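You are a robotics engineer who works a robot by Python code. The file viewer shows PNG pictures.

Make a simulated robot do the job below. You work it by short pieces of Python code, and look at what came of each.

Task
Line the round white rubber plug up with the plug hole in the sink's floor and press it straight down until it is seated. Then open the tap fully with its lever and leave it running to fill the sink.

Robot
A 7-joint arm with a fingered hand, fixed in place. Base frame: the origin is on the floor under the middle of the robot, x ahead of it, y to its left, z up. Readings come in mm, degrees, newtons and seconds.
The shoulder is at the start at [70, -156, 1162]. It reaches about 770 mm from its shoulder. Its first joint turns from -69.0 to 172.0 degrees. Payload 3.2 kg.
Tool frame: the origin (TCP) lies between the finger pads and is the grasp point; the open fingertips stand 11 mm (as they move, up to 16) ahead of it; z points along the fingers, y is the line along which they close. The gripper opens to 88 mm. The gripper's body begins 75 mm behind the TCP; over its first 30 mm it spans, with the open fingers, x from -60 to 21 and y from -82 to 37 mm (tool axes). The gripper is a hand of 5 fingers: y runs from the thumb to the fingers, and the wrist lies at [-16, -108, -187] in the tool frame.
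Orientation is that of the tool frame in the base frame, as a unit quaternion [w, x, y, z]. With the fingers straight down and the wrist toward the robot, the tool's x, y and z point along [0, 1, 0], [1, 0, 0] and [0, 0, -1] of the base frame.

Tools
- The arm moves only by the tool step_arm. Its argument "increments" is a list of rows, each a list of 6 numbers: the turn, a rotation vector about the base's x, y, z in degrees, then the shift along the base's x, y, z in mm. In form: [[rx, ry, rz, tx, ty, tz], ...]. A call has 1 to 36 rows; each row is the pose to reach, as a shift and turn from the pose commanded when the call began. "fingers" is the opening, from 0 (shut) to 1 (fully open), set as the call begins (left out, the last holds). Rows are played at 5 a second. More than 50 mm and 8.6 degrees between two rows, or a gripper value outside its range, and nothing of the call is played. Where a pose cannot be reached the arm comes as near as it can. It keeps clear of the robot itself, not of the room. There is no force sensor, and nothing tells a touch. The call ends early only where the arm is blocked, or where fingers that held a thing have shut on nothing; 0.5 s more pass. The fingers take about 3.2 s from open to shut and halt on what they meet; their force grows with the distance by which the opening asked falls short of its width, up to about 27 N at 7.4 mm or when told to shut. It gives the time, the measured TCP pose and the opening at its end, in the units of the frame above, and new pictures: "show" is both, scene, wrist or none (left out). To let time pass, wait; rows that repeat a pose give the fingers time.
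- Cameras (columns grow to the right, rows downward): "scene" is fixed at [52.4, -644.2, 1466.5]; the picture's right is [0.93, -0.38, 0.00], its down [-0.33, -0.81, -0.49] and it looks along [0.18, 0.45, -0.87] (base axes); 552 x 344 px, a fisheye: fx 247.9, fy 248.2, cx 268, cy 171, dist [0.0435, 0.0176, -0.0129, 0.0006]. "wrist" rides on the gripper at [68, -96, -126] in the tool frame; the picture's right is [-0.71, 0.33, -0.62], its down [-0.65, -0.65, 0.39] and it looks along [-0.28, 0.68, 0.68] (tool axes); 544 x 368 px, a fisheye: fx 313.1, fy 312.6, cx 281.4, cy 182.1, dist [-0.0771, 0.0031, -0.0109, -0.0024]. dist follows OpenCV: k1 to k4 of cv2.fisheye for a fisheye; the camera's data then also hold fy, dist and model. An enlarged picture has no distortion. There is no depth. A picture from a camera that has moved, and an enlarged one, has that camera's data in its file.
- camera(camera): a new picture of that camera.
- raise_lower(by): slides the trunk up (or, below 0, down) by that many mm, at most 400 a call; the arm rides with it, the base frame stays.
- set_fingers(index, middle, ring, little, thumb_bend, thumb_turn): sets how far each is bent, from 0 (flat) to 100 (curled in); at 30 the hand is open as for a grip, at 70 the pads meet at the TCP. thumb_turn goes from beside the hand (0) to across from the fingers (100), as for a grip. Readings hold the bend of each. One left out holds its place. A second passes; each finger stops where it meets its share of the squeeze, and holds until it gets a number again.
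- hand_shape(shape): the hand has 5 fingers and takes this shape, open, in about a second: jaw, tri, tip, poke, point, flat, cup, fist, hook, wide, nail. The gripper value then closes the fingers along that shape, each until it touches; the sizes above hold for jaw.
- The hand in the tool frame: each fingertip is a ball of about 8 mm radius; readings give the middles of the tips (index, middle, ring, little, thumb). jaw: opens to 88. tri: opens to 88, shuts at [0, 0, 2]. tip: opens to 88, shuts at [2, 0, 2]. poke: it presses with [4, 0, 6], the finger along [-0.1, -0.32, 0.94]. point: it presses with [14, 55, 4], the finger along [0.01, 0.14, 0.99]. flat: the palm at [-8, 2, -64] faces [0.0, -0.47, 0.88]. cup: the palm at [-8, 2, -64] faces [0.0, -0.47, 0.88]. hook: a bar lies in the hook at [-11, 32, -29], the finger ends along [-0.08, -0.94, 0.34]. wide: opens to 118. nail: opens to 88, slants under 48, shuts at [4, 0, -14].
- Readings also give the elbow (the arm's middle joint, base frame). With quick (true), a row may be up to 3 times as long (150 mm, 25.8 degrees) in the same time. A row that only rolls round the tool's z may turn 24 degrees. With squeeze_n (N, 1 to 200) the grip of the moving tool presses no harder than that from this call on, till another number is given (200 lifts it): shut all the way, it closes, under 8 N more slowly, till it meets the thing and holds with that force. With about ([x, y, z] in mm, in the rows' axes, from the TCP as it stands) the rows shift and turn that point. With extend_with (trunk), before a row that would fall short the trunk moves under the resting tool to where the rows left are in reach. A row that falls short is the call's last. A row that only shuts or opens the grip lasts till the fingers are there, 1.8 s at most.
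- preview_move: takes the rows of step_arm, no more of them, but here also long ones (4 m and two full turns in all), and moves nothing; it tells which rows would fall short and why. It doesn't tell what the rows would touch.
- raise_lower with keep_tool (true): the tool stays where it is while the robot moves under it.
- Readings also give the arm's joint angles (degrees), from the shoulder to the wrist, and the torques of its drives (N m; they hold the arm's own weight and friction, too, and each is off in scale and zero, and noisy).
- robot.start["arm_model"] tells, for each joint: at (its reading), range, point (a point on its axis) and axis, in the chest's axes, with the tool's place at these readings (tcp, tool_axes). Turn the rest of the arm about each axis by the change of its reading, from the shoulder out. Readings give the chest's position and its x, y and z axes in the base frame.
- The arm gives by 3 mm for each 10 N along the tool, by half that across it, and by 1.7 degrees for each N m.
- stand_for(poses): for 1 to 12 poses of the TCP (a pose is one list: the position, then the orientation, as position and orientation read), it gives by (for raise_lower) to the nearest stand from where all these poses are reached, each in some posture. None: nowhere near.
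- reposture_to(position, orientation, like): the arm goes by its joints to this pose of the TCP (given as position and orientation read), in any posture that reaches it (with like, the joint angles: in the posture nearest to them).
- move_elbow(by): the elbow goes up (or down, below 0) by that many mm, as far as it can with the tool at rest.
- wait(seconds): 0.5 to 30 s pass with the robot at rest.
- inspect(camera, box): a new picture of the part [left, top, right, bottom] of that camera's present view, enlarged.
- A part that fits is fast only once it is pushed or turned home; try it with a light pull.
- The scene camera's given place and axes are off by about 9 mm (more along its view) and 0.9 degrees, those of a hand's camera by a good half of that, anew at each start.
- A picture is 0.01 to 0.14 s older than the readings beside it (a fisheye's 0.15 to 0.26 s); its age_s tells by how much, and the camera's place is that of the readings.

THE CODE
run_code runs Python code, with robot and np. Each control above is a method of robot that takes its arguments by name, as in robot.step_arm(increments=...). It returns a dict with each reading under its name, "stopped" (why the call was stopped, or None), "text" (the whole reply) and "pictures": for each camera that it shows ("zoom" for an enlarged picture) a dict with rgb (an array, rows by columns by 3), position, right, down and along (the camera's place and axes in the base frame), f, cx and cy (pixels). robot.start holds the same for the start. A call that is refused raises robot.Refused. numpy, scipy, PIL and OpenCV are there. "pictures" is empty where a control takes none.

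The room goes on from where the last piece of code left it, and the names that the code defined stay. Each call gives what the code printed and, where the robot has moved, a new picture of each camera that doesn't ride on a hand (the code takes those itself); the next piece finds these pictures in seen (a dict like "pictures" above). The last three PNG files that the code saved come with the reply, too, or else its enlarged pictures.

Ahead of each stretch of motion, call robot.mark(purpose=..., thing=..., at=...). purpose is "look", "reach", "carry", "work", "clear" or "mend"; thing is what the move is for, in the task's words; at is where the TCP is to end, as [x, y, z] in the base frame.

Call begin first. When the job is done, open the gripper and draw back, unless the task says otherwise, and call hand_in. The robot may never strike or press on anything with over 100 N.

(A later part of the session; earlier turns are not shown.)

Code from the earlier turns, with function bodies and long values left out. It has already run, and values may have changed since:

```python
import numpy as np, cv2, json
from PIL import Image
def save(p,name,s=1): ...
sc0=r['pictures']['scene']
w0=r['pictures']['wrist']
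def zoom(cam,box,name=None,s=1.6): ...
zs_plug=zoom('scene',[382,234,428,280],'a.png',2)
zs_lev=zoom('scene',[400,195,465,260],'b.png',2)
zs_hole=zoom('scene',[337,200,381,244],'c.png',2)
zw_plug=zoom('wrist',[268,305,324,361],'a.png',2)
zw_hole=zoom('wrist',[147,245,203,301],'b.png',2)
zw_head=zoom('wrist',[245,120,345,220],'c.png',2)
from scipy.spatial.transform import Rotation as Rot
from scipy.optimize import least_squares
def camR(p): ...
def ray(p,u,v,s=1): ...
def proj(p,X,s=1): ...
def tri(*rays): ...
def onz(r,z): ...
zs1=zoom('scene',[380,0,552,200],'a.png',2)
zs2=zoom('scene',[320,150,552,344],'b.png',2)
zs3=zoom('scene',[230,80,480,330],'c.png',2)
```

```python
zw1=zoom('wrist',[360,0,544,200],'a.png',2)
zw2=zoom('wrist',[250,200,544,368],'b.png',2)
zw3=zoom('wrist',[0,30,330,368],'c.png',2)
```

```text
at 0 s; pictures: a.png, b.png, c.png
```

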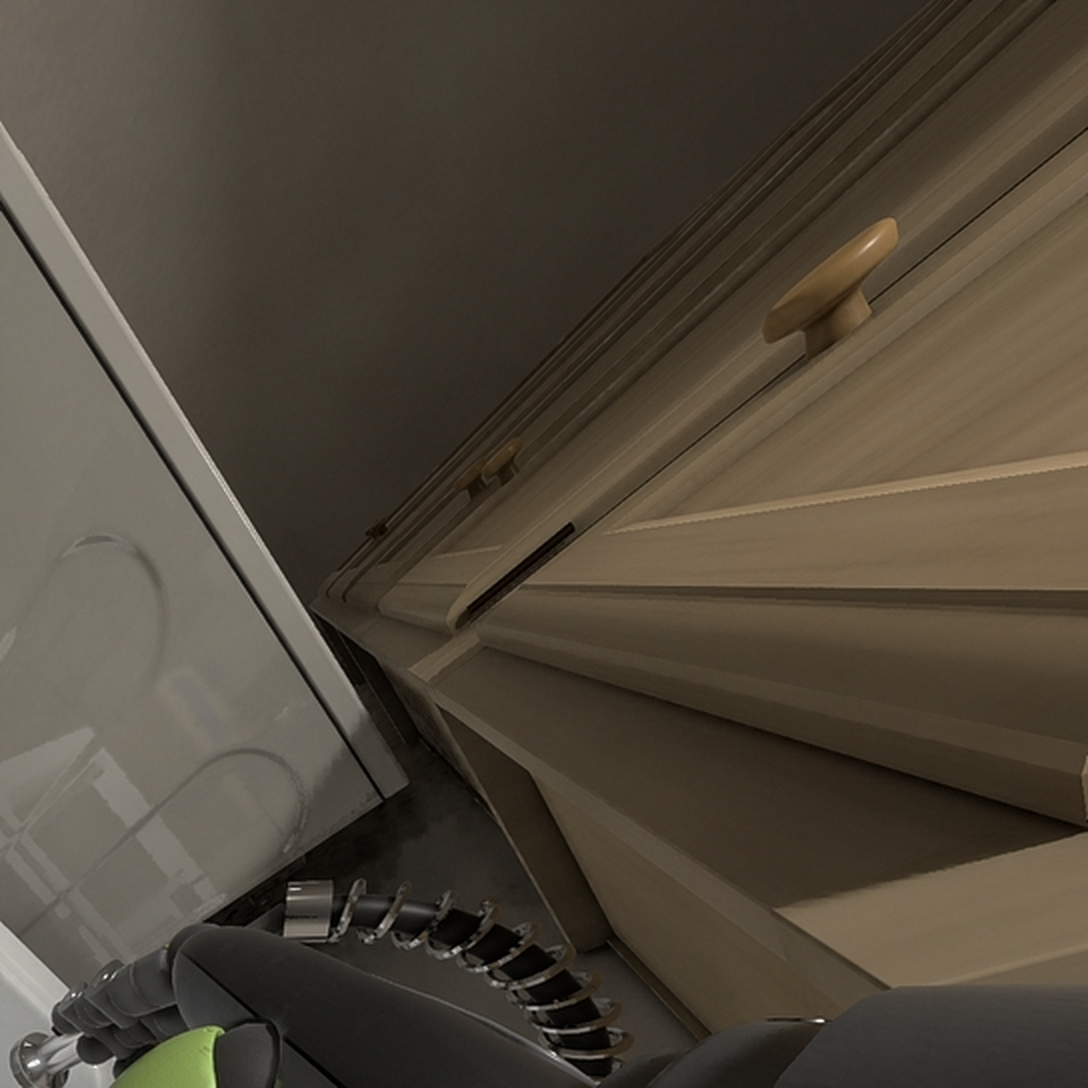

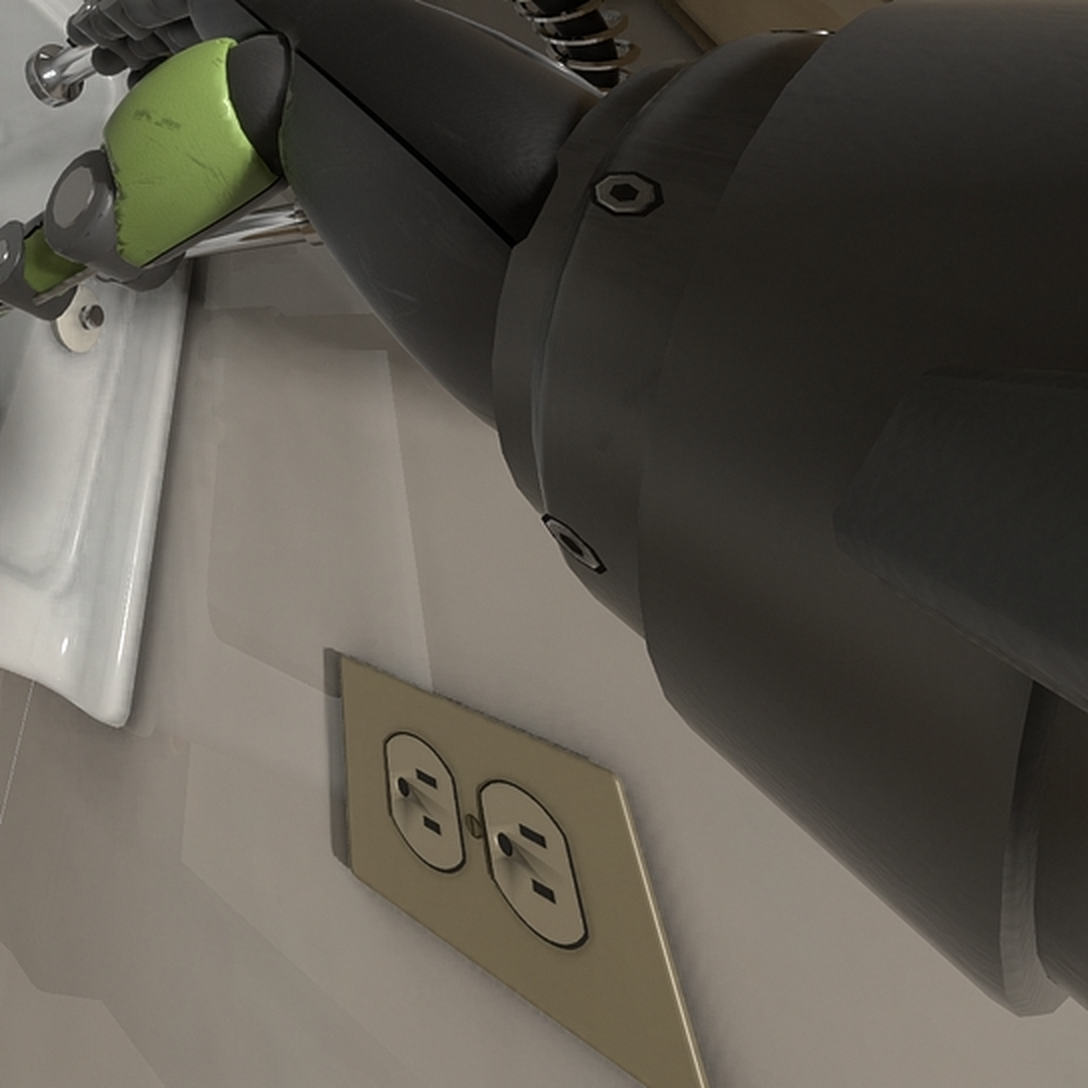

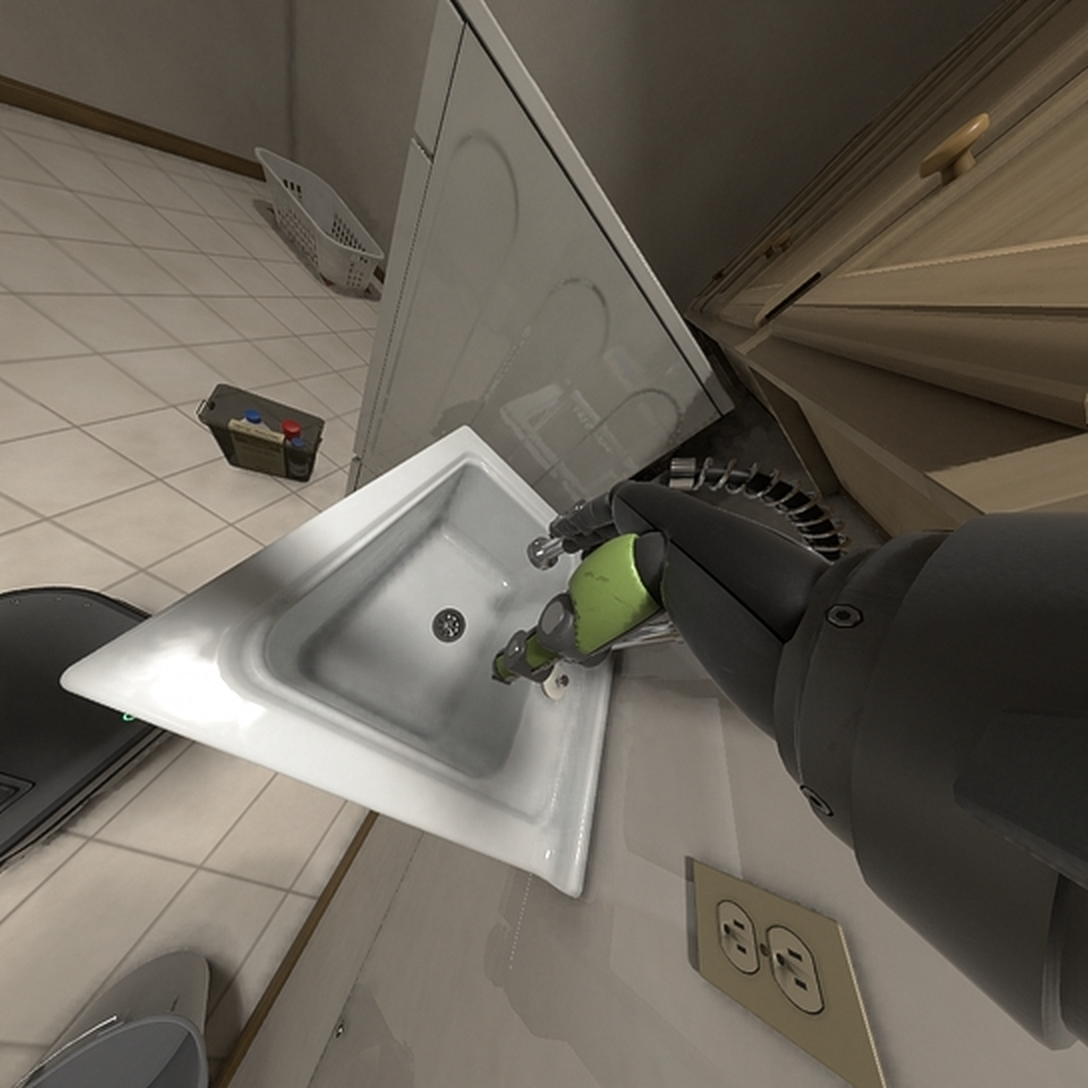

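```python
print('socket screw',tri(ray(zs2,483,541,2),ray(zw2,474,826,2)))
print('cupboard corner',tri(ray(zs1,571,679,2),ray(zw1,776,910,2)))
print('sink near-left corner',tri(ray(zs3,78,277,2),ray(zw3,62,681,2)))
print('sink near-back corner',tri(ray(zs3,435,1010,2),ray(zw3,577,893,2)))
print('wall mark',tri(ray(zs3,17,1041,2),ray(zw3,341,1028,2)))
print('green light',tri(ray(zs3,27,482,2),ray(zw3,129,716,2)))
for n,uv,z in [('inner nl',(178,320),900),('inner fl',(575,172),900),('inner fb',(850,470),895),('inner nb',(365,692),895),('ledge edge',(550,625),895),('near edge',(250,520),900),('tap base',(700,640),897),
   ('floor fl',(483,350),635),('floor fb',(612,520),635)]:
    print(n,onz(ray(zs3,*uv,2),z))
for n,uv,z in [('floor nl',(310,670),635),('floor fl',(442,528),635),('floor fb',(507,583),635),('inner nl',(266,650),900),('inner nb',(490,778),895),('inner fl',(462,463),900)]:
    print('w',n,onz(ray(zw3,*uv,2),z))
```

```text
socket screw (array([ 204.05, -798.19, 1147.56]), [3.7, 3.7])
cupboard corner (array([ 359.77, -498.08, 1347.99]), [0.8, 0.8])
sink near-left corner (array([ 161.43, -239.25,  906.8 ]), [1.8, 1.8])
sink near-back corner (array([ 163.35, -800.19,  935.36]), [5.0, 5.0])
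wall mark (array([-143.95, -799.63,  465.44]), [6.8, 6.8])
green light (array([  58.49, -145.67,  262.62]), [3.9, 3.9])
inner nl [ 230.99 -314.76  900.  ]
inner fl [ 678.18 -301.98  900.  ]
inner fb [ 680.46 -650.69  895.  ]
inner nb [ 228.33 -647.8   895.  ]
ledge edge [ 377.76 -659.25  895.  ]
near edge [ 207.86 -506.18  900.  ]
tap base [ 470.8 -708.7  897. ]
floor fl [ 661.02 -351.07  635.  ]
floor fb [ 664.35 -597.24  635.  ]
w floor nl [ 241.66 -353.35  635.  ]
w floor fl [ 657.6  -343.39  635.  ]
w floor fb [ 650.92 -602.65  635.  ]
w inner nl [ 230.59 -316.53  900.  ]
w inner nb [ 220.42 -635.66  895.  ]
w inner fl [ 643.28 -292.73  900.  ]
at 0 s; pictures: none, as the robot has not moved
```

```python
def fit_circle_xy(P):
    A=np.c_[2*P[:,0],2*P[:,1],np.ones(len(P))]; b=(P[:,:2]**2).sum(1)
    s=np.linalg.lstsq(A,b,rcond=None)[0]; r=np.sqrt(s[2]+s[0]**2+s[1]**2)
    return s[:2],r,np.std(np.hypot(P[:,0]-s[0],P[:,1]-s[1])-r)
def circ(p,pts,z,s=2): return fit_circle_xy(np.array([onz(ray(p,u,v,s),z) for u,v in pts]))
plug_s=[(275,430),(292,355),(345,297),(430,270),(520,285),(620,345),(720,475),(740,570),(720,660),(660,722),(570,741),(480,722),(380,660),(305,555)]
plug_w=[(315,560),(330,640),(365,725),(430,793),(510,818),(580,802),(645,742),(688,640),(680,400),(640,320),(580,260),(510,236)]
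print('plug',circ(zs_plug,plug_s,903),circ(zw_plug,plug_w,903))
ring_s=[(329,490),(350,415),(410,357),(500,336),(600,360),(690,432),(740,520),(749,590),(725,670),(660,724),(580,741),(480,718),(390,650),(340,565)]
ring_w=[(313,540),(335,435),(400,335),(490,272),(585,251),(690,275),(780,350),(833,500),(810,620),(740,715),(650,775),(560,791),(450,765),(360,685)]
print('ring',circ(zs_hole,ring_s,623.5),circ(zw_hole,ring_w,623.5))
in_s=[(374,500),(400,425),(500,380),(600,405),(680,490),(701,570),(670,660),(575,699),(470,665),(400,590)]
in_w=[(372,530),(400,425),(480,335),(585,306),(700,345),(770,440),(779,520),(735,640),(650,712),(560,733),(460,700),(395,625)]
print('hole',circ(zs_hole,in_s,623.5),circ(zw_hole,in_w,623.5))
print('tap flange',circ(zs_lev,[(279,700),(290,660),(330,627),(290,770),(330,830),(400,882),(470,901),(540,878)],897))
for z in (970,980,990,1000): print('body top',z,circ(zs_lev,[(632,600),(650,555),(720,524),(800,542),(645,680),(700,755),(780,800),(850,808),(915,780),(935,735)],z))
for z in (980,1000,1020,1040): print('pin top',z,onz(ray(zs_lev,494,250,2),z),'pin base',onz(ray(zs_lev,350,322,2),z-50))
def R_of(q): return Rot.from_quat([q[1],q[2],q[3],q[0]])
def q_of(R): x,y,z,w=R.as_quat(); return [w,x,y,z]
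R0=Rot.from_matrix(np.array([[0,1,0],[1,0,0],[0,0,-1.]]).T)
def Ryaw(a): return Rot.from_euler('z',a,degrees=True)*R0
p0=np.array(robot.start['position'])
r=robot.preview_move(increments=[[0,0,-62,*(np.array([365,-670,1010])-p0)],[0,0,-62,*(np.array([385,-695,925])-p0)]]); print(r['text'])
for yaw in (-30,-45,-62):
    print(robot.stand_for(poses=[[453,-528,640,*q_of(Ryaw(yaw))],[385,-695,925,*q_of(Ryaw(-62))]])['text'])
```

```text
plug (array([ 391.19, -696.67]), np.float64(30.349120986121207), np.float64(0.14799473338568486)) (array([ 380.58, -692.61]), np.float64(30.14868718143682), np.float64(0.19094387803971105))
ring (array([ 460.33, -529.43]), np.float64(43.23842569090628), np.float64(0.2855931088425707)) (array([ 449.47, -526.72]), np.float64(42.38657919940284), np.float64(0.21064691197855842))
hole (array([ 460.17, -529.69]), np.float64(33.79462053405403), np.float64(0.4879161640872402)) (array([ 449.34, -526.45]), np.float64(33.424019070444494), np.float64(0.21698524163563118))
tap flange (array([ 464.05, -710.37]), np.float64(29.1641581742524), np.float64(0.1944670968238792))
body top 970 (array([ 486.73, -714.54]), np.float64(26.745162392917603), np.float64(0.47592295911857857))
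body top 980 (array([ 477.98, -713.12]), np.float64(26.20648842731928), np.float64(0.46633740102958393))
body top 990 (array([ 469.24, -711.71]), np.float64(25.66781446169326), np.float64(0.4567518429406148))
body top 1000 (array([ 460.49, -710.29]), np.float64(25.129140496082925), np.float64(0.447166284851674))
pin top 980 [ 487.91 -629.05  980.  ] pin base [ 490.98 -628.63  930.  ]
pin top 1000 [ 470.01 -629.67 1000.  ] pin base [ 474.63 -629.21  950.  ]
pin top 1020 [ 452.1 -630.3 1020. ] pin base [ 458.28 -629.79  970.  ]
pin top 1040 [ 434.2  -630.92 1040.  ] pin base [ 441.93 -630.37  990.  ]
every row is in reach
fingertips at the last pose, as now bent (base frame): [[417.0, -734.0, 926.0], [401.0, -745.0, 922.0], [385.0, -753.0, 926.0], [367.0, -757.0, 945.0], [361.0, -648.0, 923.0]]
by: -100.0
by: -100.0
by: -100.0
at 0 s; pictures: scene
```

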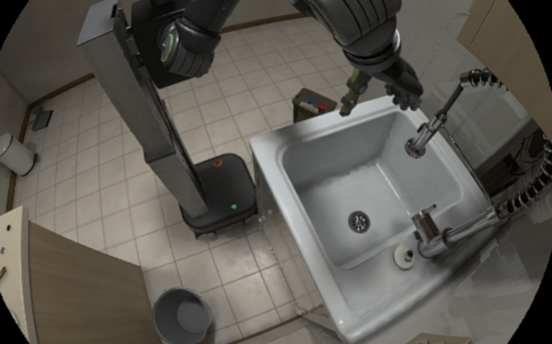

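```python
am=robot.start['arm_model']; Q0=np.array(am['at']); PT=np.array(am['point']); AX=np.array(am['axis']); AX/=np.linalg.norm(AX,axis=1)[:,None]; RG=np.array(am['range'])
def fk(q,chest):
    R=np.eye(3); t=np.zeros(3); pts=[]
    for i in range(7):
        pts.append(R@PT[i]+t+chest)
        Ri=Rot.from_rotvec(AX[i]*np.radians(q[i]-Q0[i])).as_matrix()
        t=t+R@(PT[i]-Ri@PT[i]); R=R@Ri
    return R@np.array(am['tcp'])+t+chest, R@np.array(am['tool_axes']).T, np.array(pts)
chest0=np.array(robot.start['chest position'])
print(fk(Q0,chest0))
def ik(p,R,chest,q0,w=0.02):
    def f(q):
        P,M,_=fk(q,chest)
        return np.r_[P-p,300*(Rot.from_matrix(M)*R.inv()).as_rotvec(),w*(q-q0)]
    s=least_squares(f,np.clip(q0,RG[:,0]+.1,RG[:,1]-.1),bounds=(RG[:,0],RG[:,1]))
    return s.x,np.linalg.norm(s.fun[:6])
from scipy.spatial.transform import Slerp
def follow(way,chest,q,n=8):
    for (pa,Ra),(pb,Rb) in zip(way[:-1],way[1:]):
        sl=Slerp([0,1],Rot.concatenate([Ra,Rb]))
        for t in np.linspace(0,1,n+1)[1:]:
            q,e=ik(np.array(pa)*(1-t)+np.array(pb)*t,sl(t),chest,q)
        P=fk(q,chest)[2]
        print(pb,'q',q.round(0),'err',round(e,1),'elbow',P[3].round(0),'wrist',P[5].round(0))
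    return q
for dz in (-70,-100):
    print(dz)
    follow([(p0+[0,0,dz],R0),([365,-670,1010],Ryaw(-62)),([385,-695,925],Ryaw(-62)),([350,-560,960],Ryaw(-55)),([390,-530,760],Ryaw(-50)),([453,-528,640],Ryaw(-45))],chest0+[0,0,dz],Q0)
```

```text
(array([ 314.7, -442.1, 1185.6]), array([[ 0.,  1.,  0.],
       [ 1., -0., -0.],
       [-0.,  0., -1.]]), array([[  68.9,  -90.5, 1162.2],
       [  68.9, -156.1, 1162.3],
       [ 113.2, -147.2, 1221.6],
       [ 217.6, -154.3, 1363.4],
       [ 225.4, -253.1, 1381.7],
       [ 206.9, -457.8, 1372.4],
       [ 240. , -457.9, 1328.5]]))
-70
[365, -670, 1010] q [115.  24. -89.  65. -97.  57. 148.] err 0.0 elbow [ 265. -281. 1184.] wrist [ 300. -582. 1197.]
[385, -695, 925] q [105.  32. -80.  54. -94.  50. 151.] err 0.0 elbow [ 260. -311. 1137.] wrist [ 320. -607. 1112.]
[350, -560, 960] q [120.   0. -80. 103. -86.  51. 123.] err 0.0 elbow [ 287. -184. 1211.] wrist [ 275. -481. 1147.]
[390, -530, 760] q [ 98.   5. -57.  96. -50.  39. 101.] err 0.0 elbow [ 314. -203. 1112.] wrist [ 308. -458.  947.]
[453, -528, 640] q [ 77.  15. -47.  62. -48.  26. 105.] err 0.0 elbow [ 293. -240. 1020.] wrist [ 365. -463.  827.]
-100
[365, -670, 1010] q [117.  24. -93.  61. -99.  61. 151.] err 0.0 elbow [ 259. -283. 1163.] wrist [ 300. -582. 1197.]
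[385, -695, 925] q [107.  32. -83.  53. -96.  53. 153.] err 0.0 elbow [ 258. -310. 1119.] wrist [ 320. -607. 1112.]
[350, -560, 960] q [121.  -1. -84. 102. -90.  54. 126.] err 0.0 elbow [ 284. -180. 1187.] wrist [ 275. -481. 1147.]
[390, -530, 760] q [102.   3. -61.  99. -55.  40. 104.] err 0.0 elbow [ 313. -196. 1100.] wrist [ 308. -458.  947.]
[453, -528, 640] q [ 82.  12. -50.  69. -49.  29. 106.] err 0.0 elbow [ 302. -230. 1011.] wrist [ 365. -463.  827.]
at 0 s; pictures: none, as the robot has not moved
```

```python
def sink_dist(X):
    # distance to the sink body: four wall boxes
    boxes=[([160,-305,600],[725,-238,910]),([160,-800,600],[222,-238,910]),([160,-800,600],[725,-645,897]),([665,-800,600],[725,-238,910]),([160,-800,600],[725,-765,938]),([-500,-900,0],[1500,-798,2500]),([358,-800,1346],[1500,-475,2000])]
    X=np.atleast_2d(X); d=[]
    for lo,hi in boxes:
        d.append(np.linalg.norm(np.maximum(0,np.maximum(np.array(lo)-X,X-np.array(hi))),axis=1))
    return np.min(d,axis=0)
def clear(q,chest):
    P=fk(q,chest)[2]; t=np.linspace(0,1,20)[:,None]
    return [round(float(sink_dist(P[a]*(1-t)+P[b]*t).min())) for a,b in ((1,3),(3,4),(4,5),(5,6))]
def ik_q2(p,R,chest,q0,q2):
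    def f(q):
        P,M,_=fk(q,chest)
        return np.r_[P-p,300*(Rot.from_matrix(M)*R.inv()).as_rotvec(),(q[1]-q2)*0.3]
    s=least_squares(f,np.clip(q0,RG[:,0]+.1,RG[:,1]-.1),bounds=(RG[:,0],RG[:,1]))
    return s.x,np.linalg.norm(s.fun[:6])
for dz in (-30,-60,-100):
  for yaw in (-45,-62):
    q=np.array([77,15,-47,62,-48,26,105.])
    for q2 in (10,20,30,40,50):
        q,e=ik_q2(np.array([453,-528,632]),Ryaw(yaw),chest0+[0,0,dz],q,q2)
        print(dz,yaw,q.round(0),round(e,1),fk(q,chest0+[0,0,dz])[2][3].round(0),clear(q,chest0+[0,0,dz]))
for dz in (0,20,40,60,80):
    r=robot.preview_move(increments=[[0,0,-55,*(np.array([350,-560,960+dz])-p0)],[0,0,-55,*(np.array([390,-530,760+dz])-p0)],[0,0,-55,*(np.array([453,-528,630+dz])-p0)]]); print(dz,r['text'],[k for k in r])
```

```text
-30 -45 [ 43.  10. -90.  46. -26.  33. 144.] 0.0 [ 233. -228.  958.] [49, 0, 0, 143]
-30 -45 [ 66.  20. -42.  46. -49.  20. 109.] 0.0 [ 268. -259. 1022.] [112, 52, 46, 143]
-30 -45 [ 73.  30. -20.  46. -54.  12.  87.] 0.0 [ 262. -289. 1045.] [135, 82, 76, 143]
-30 -45 [ 75.  40.   0.  46. -41.   6.  52.] 0.0 [ 246. -316. 1056.] [146, 104, 97, 143]
-30 -45 [ 72.  50.  24.  46.  35.   5. -48.] 0.0 [ 221. -339. 1056.] [146, 96, 85, 143]
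-30 -62 [ 58.  10. -65.  46. -68.  19. 168.] 0.0 [ 266. -225.  994.] [85, 25, 7, 135]
-30 -62 [ 70.  20. -35.  46. -94.   6. 159.] 0.0 [ 275. -256. 1032.] [122, 60, 44, 135]
-30 -62 [  73.   24.  -25.   46. -119.    2.  172.] 0.5 [ 273. -270. 1042.] [132, 71, 56, 136]
-30 -62 [  73.   25.  -23.   46. -120.    2.  172.] 1.2 [ 272. -272. 1044.] [134, 73, 58, 136]
-30 -62 [  74.   26.  -22.   46. -122.    1.  172.] 1.9 [ 272. -274. 1046.] [136, 75, 60, 136]
-60 -45 [ 64.  10. -62.  57. -41.  31. 120.] 0.0 [ 279. -224.  985.] [76, 18, 10, 143]
-60 -45 [ 76.  20. -39.  57. -49.  21.  99.] 0.0 [ 285. -258. 1028.] [118, 58, 51, 143]
-60 -45 [ 83.  30. -22.  57. -50.  14.  78.] 0.0 [ 274. -290. 1051.] [141, 87, 79, 143]
-60 -45 [ 86.  40.  -7.  57. -34.   8.  44.] 0.0 [ 255. -319. 1062.] [153, 109, 100, 143]
-60 -45 [ 86.  50.  10.  57.  18.   6. -26.] 0.0 [ 230. -343. 1063.] [153, 104, 91, 143]
-60 -62 [ 70.  10. -53.  56. -68.  17. 150.] 0.0 [ 290. -221. 1005.] [96, 36, 16, 135]
-60 -62 [ 80.  20. -33.  56. -73.   6. 130.] 0.0 [ 289. -255. 1039.] [129, 65, 48, 135]
-60 -62 [ 85.  30. -16.  56.  68.   3. -30.] 0.0 [ 277. -287. 1056.] [146, 87, 71, 135]
-60 -62 [ 87.  40.  -0.  56.  72.  11. -52.] 0.0 [ 257. -316. 1063.] [153, 104, 89, 135]
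-60 -62 [ 84.  50.  18.  56.  65.  19. -64.] 0.0 [ 232. -341. 1060.] [150, 107, 100, 135]
-100 -45 [ 77.  10. -55.  67. -47.  31. 111.] 0.0 [ 299. -222.  991.] [83, 26, 16, 143]
-100 -45 [ 88.  20. -38.  67. -52.  22.  93.] 0.0 [ 295. -258. 1031.] [121, 62, 54, 143]
-100 -45 [ 95.  30. -26.  67. -50.  14.  74.] 0.0 [ 279. -291. 1054.] [144, 90, 82, 143]
-100 -45 [ 99.  40. -14.  67. -31.   8.  39.] 0.0 [ 257. -321. 1064.] [153, 111, 102, 143]
-100 -45 [101.  50.  -2.  67.  19.   7. -26.] 0.0 [ 230. -347. 1065.] [154, 105, 92, 143]
-100 -62 [ 82.  10. -48.  67. -68.  16. 137.] 0.0 [ 305. -220. 1011.] [102, 42, 20, 135]
-100 -62 [ 91.  20. -33.  67. -63.   6. 113.] 0.0 [ 298. -255. 1042.] [132, 68, 51, 135]
-100 -62 [ 96.  30. -20.  67.  54.   4. -20.] 0.0 [ 281. -289. 1059.] [149, 90, 74, 135]
-100 -62 [ 99.  40.  -8.  67.  68.  12. -50.] 0.0 [ 259. -319. 1065.] [154, 107, 91, 135]
-100 -62 [100.  50.   5.  67.  66.  20. -62.] 0.0 [ 233. -345. 1062.] [152, 109, 102, 135]
0 every row is in reach
fingertips at the last pose, as now bent (base frame): [[490.0, -563.0, 631.0], [475.0, -576.0, 627.0], [460.0, -585.0, 631.0], [443.0, -592.0, 650.0], [423.0, -484.0, 628.0]] ['stopped', 'text', 'every row is in reach', 'fingertips at the last pose, as now bent (base frame)', 'pictures']
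20 every row is in reach
fingertips at the last pose, as now bent (base frame): [[490.0, -563.0, 651.0], [475.0, -576.0, 647.0], [460.0, -585.0, 651.0], [443.0, -592.0, 670.0], [423.0, -484.0, 648.0]] ['stopped', 'text', 'every row is in reach', 'fingertips at the last pose, as now bent (base frame)', 'pictures']
40 every row is in reach
fingertips at the last pose, as now bent (base frame): [[490.0, -563.0, 671.0], [475.0, -576.0, 667.0], [460.0, -585.0, 671.0], [443.0, -592.0, 690.0], [423.0, -484.0, 668.0]] ['stopped', 'text', 'every row is in reach', 'fingertips at the last pose, as now bent (base frame)', 'pictures']
60 every row is in reach
fingertips at the last pose, as now bent (base frame): [[490.0, -563.0, 691.0], [475.0, -576.0, 687.0], [460.0, -585.0, 691.0], [443.0, -592.0, 710.0], [423.0, -484.0, 688.0]] ['stopped', 'text', 'every row is in reach', 'fingertips at the last pose, as now bent (base frame)', 'pictures']
80 every row is in reach
fingertips at the last pose, as now bent (base frame): [[490.0, -563.0, 711.0], [475.0, -576.0, 707.0], [460.0, -585.0, 711.0], [443.0, -592.0, 730.0], [423.0, -484.0, 708.0]] ['stopped', 'text', 'every row is in reach', 'fingertips at the last pose, as now bent (base frame)', 'pictures']
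at 0 s; pictures: scene
```

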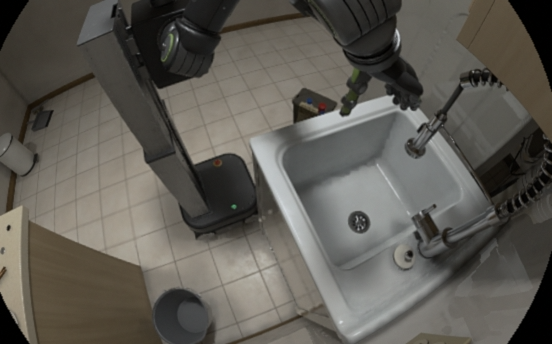

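```python
cmd={'p':p0.copy(),'R':R0}
log=[]
def show(r):
    for k in ('stopped','time_s','position','orientation','width','bend','fingertips','joint angles','joint torques','elbow','chest position'):
        if k in r: print(k,r[k])
    log.append(r)
def rows_for(way,v=35,w=7,ease=True):
    # way: list of (p,R); returns rows along the polyline from the commanded pose
    pts=[(cmd['p'],cmd['R'])]+[(np.array(p,float),R) for p,R in way]
    L=[max(np.linalg.norm(b[0]-a[0])/v,np.degrees((b[1]*a[1].inv()).magnitude())/w,1e-6) for a,b in zip(pts[:-1],pts[1:])]
    S=np.r_[0,np.cumsum(L)]; n=max(1,int(np.ceil(S[-1])))
    if ease and n>=3:
        st=np.r_[0.5,np.ones(n-1),0.6,0.25]; ss=np.cumsum(st)/st.sum()*S[-1]
    else: ss=np.linspace(0,S[-1],n+1)[1:]
    rows=[]
    for s in ss:
        i=min(np.searchsorted(S,s-1e-9)-1,len(L)-1); i=max(i,0); t=min(1,max(0,(s-S[i])/L[i]))
        p=pts[i][0]*(1-t)+pts[i+1][0]*t; R=Slerp([0,1],Rot.concatenate([pts[i][1],pts[i+1][1]]))(t)
        rows.append([*map(float,(R*cmd['R'].inv()).as_rotvec(degrees=True)),*map(float,p-cmd['p'])])
    return rows,pts[-1]
def go(way,v=35,w=7,ease=True,**kw):
    rows,end=rows_for(way,v,w,ease)
    r=robot.step_arm(increments=rows,**kw)
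    if r['stopped']:
        print('STOPPED',r['text']); cmd['p']=np.array(r['position']); cmd['R']=R_of(r['orientation'])
    else: cmd['p'],cmd['R']=end
    show(r); return r
robot.mark(purpose='reach',thing='round white rubber plug',at=[385,-695,925])
r=robot.hand_shape(shape='tri'); show(r)
r=robot.raise_lower(by=-60); show(r)
cmd['p']=p0+[0,0,-60]
r=go([([362,-662,1000],Ryaw(-60))],fingers=0.55)
w1=robot.camera(camera='wrist')['pictures']['wrist']; r1=r; save(w1,'a.png',2.5)
```

```text
stopped None
time_s 0.9
position [314.9, -442.7, 1185.1]
orientation [-0.001, 0.707, 0.707, 0.0]
width 87.7
bend [30.0, 30.0, 93.0, 92.0, 30.0, 98.0]
fingertips [[9.6, 49.9, -1.0], [-9.6, 51.8, 3.2], [-27.6, -4.7, -44.0], [-42.3, -7.9, -47.9], [0.0, -53.3, 1.6]]
joint angles [143.3, -6.8, -92.6, 102.0, -106.8, 91.0, 84.3]
joint torques [6.67, -4.12, -4.8, -5.41, 1.08, 0.05, 0.0]
elbow [217.2, -153.7, 1365.8]
chest position [-0.9, -2.2, 1161.8]
stopped None
time_s 2.3
position [316.0, -443.7, 1123.6]
orientation [-0.001, 0.707, 0.707, 0.0]
width 87.7
bend [30.0, 30.0, 95.0, 96.0, 30.0, 98.0]
fingertips [[9.6, 49.9, -1.0], [-9.6, 51.8, 3.2], [-27.6, -4.3, -46.5], [-41.7, -6.6, -53.0], [0.0, -53.3, 1.6]]
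joint angles [143.2, -6.8, -92.7, 101.9, -106.7, 91.0, 84.3]
joint torques [6.0, -4.1, -4.45, -5.2, 1.14, 0.01, -0.04]
elbow [220.3, -153.2, 1301.3]
chest position [-0.3, -3.0, 1101.4]
stopped None
time_s 5.6
position [361.3, -661.8, 999.0]
orientation [0.001, 0.966, 0.258, -0.002]
width 48.2
bend [48.0, 48.0, 95.0, 96.0, 47.0, 100.0]
fingertips [[8.9, 31.7, 3.0], [-9.5, 31.9, 4.2], [-27.2, -3.9, -47.5], [-42.1, -7.1, -52.4], [0.7, -33.2, 2.7]]
joint angles [114.5, 20.9, -87.1, 71.1, -93.8, 55.5, 141.9]
joint torques [9.3, -4.35, -7.32, -3.11, 0.5, -0.43, 0.07]
elbow [273.8, -269.5, 1194.9]
chest position [0.1, -1.7, 1101.0]
at 6 s; pictures: scene, a.png
```

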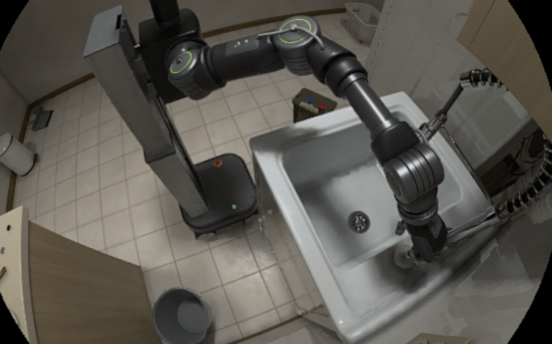

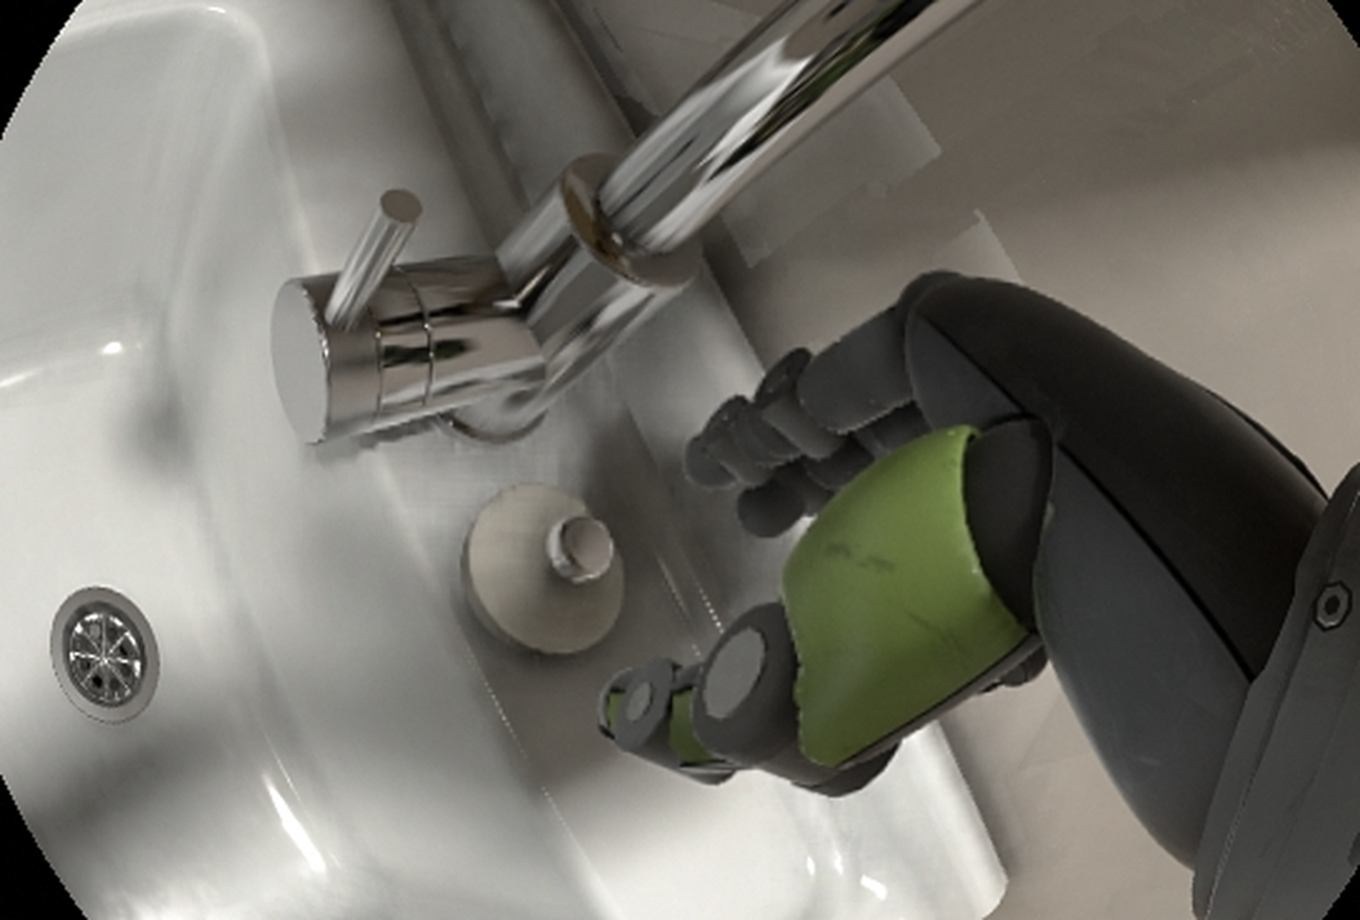

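```python
z1_plug=zoom('wrist',[175,185,262,272],'a.png',2)
z1_hole=zoom('wrist',[8,228,76,296],'b.png',2)
z1_lev=zoom('wrist',[95,62,225,192],'c.png',2)
print({k:v for k,v in z1_plug.items() if k!='rgb'})
```

```text
{'position': array([ 372.6, -544.3, 1124.1]), 'right': array([-0.44, -0.64,  0.63]), 'down': array([-0.89,  0.24, -0.38]), 'along': array([ 0.09, -0.73, -0.68]), 'f': 1762.1, 'cx': 653.2, 'cy': -12.8, 'age_s': 0.223}
at 6 s; pictures: a.png, b.png, c.png
```

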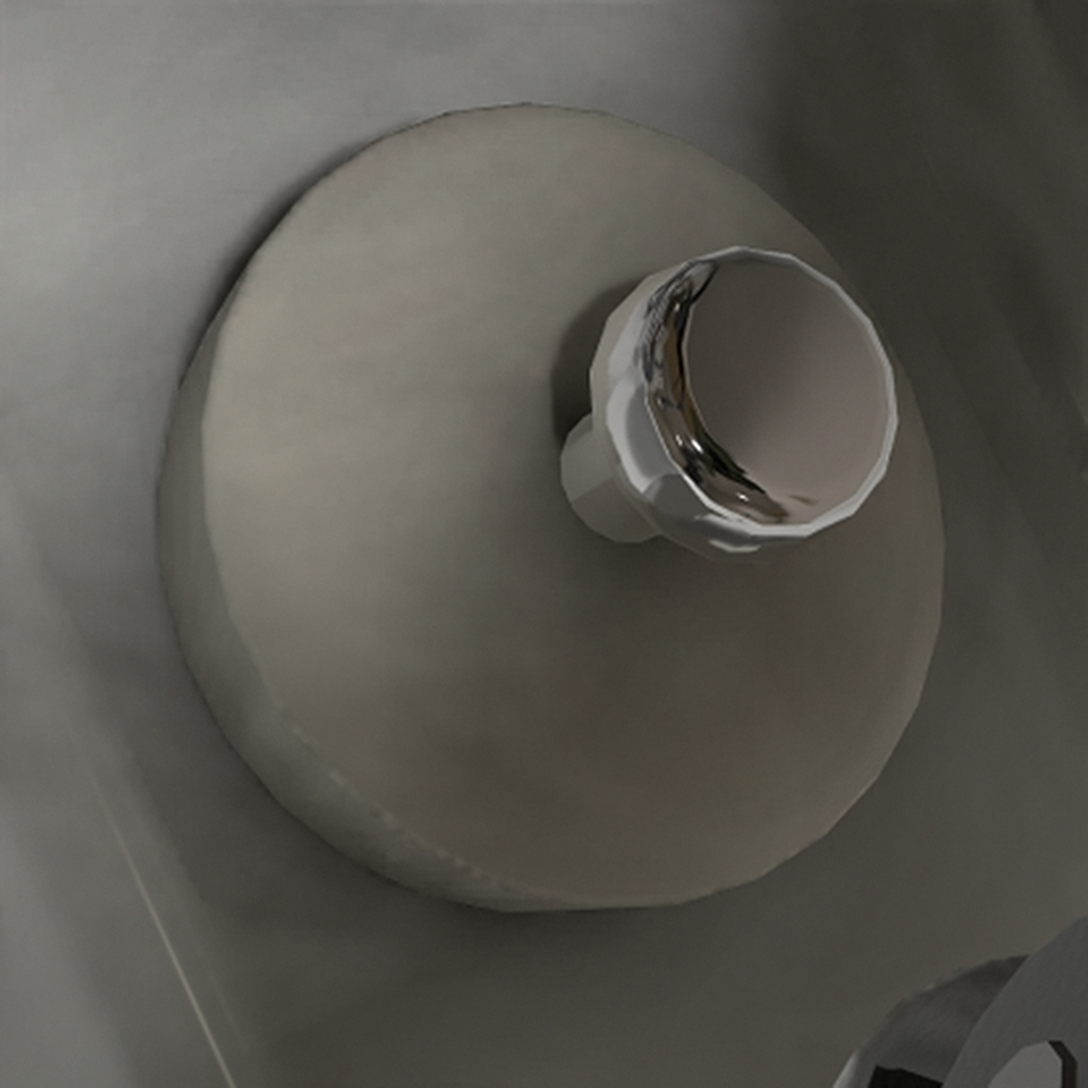

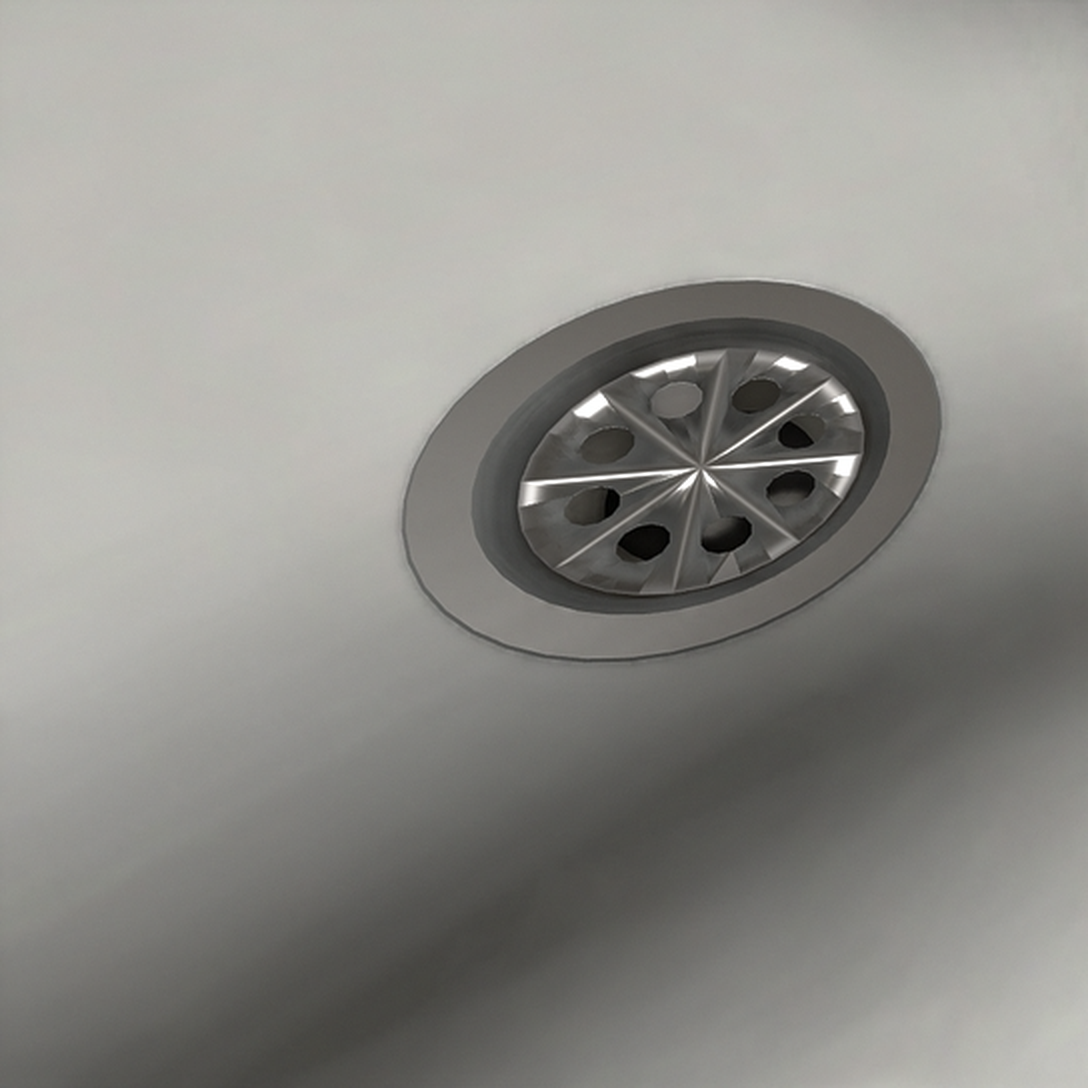

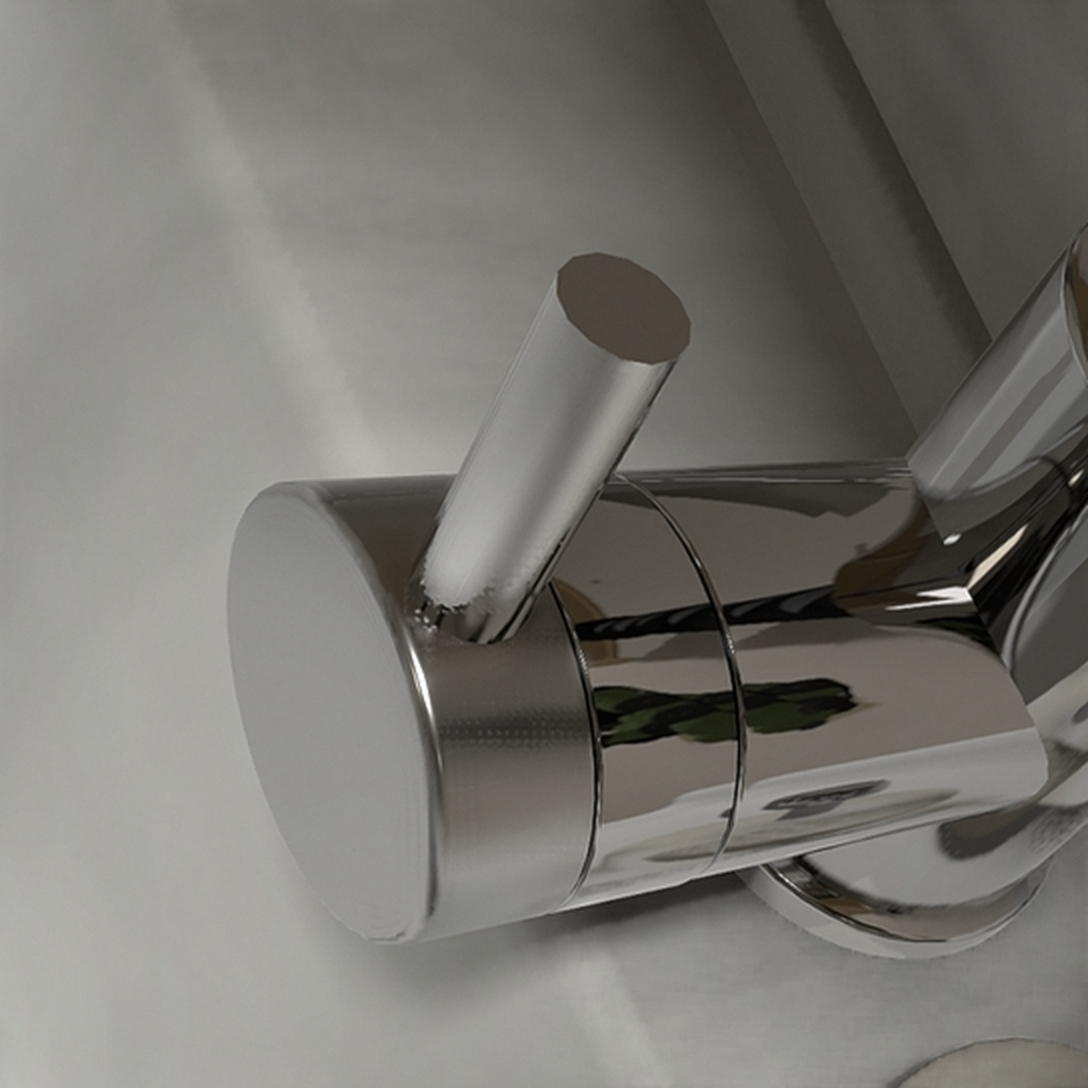

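```python
z1_fing=zoom('wrist',[262,145,342,225],None)
z1_th=zoom('wrist',[225,245,305,325],None)
zs1_hand=zoom('scene',[385,205,455,275],None)
def tips_world(r):
    return np.array(r['position'])+R_of(r['orientation']).apply(np.array(r['fingertips']))
def overlay(p,name,pts=(),balls=(),circles=(),s=2,gain=1.0):
    im=cv2.resize(np.asarray(p['rgb']).astype(np.uint8),None,fx=s,fy=s,interpolation=cv2.INTER_CUBIC)
    if gain!=1: im=(255*(im/255.)**(1/gain)).astype(np.uint8)
    for X in pts:
        u=proj(p,X,s)[0]; cv2.drawMarker(im,tuple(int(round(a)) for a in u),(255,0,0),cv2.MARKER_CROSS,12,1)
    for X,rad in balls:
        d=X-p['position']; d=d/np.linalg.norm(d); a=np.cross(d,[0.1,0.2,1]); a/=np.linalg.norm(a); b=np.cross(d,a); t=np.linspace(0,2*np.pi,60)[:,None]
        cv2.polylines(im,[proj(p,X+rad*(np.cos(t)*a+np.sin(t)*b),s).round().astype(np.int32)],True,(255,255,0),1)
    for c in circles:
        X,rad=np.array(c[0],float),c[1]; n=np.array(c[2],float) if len(c)>2 else np.array([0,0,1.])
        a=np.cross(n,[1,0.01,0.02]); a/=np.linalg.norm(a); b=np.cross(n,a); b/=np.linalg.norm(b); t=np.linspace(0,2*np.pi,90)[:,None]
        cv2.polylines(im,[proj(p,X+rad*(np.cos(t)*a+np.sin(t)*b),s).round().astype(np.int32)],True,(0,255,255),1)
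    Image.fromarray(im).save(name)
T=tips_world(r1)
for z,n in ((z1_fing,'a.png'),(z1_th,'b.png'),(zs1_hand,'c.png')): overlay(z,n,balls=[(t,8) for t in T],gain=1.5)
```

```text
at 6 s; pictures: a.png, b.png, c.png
```

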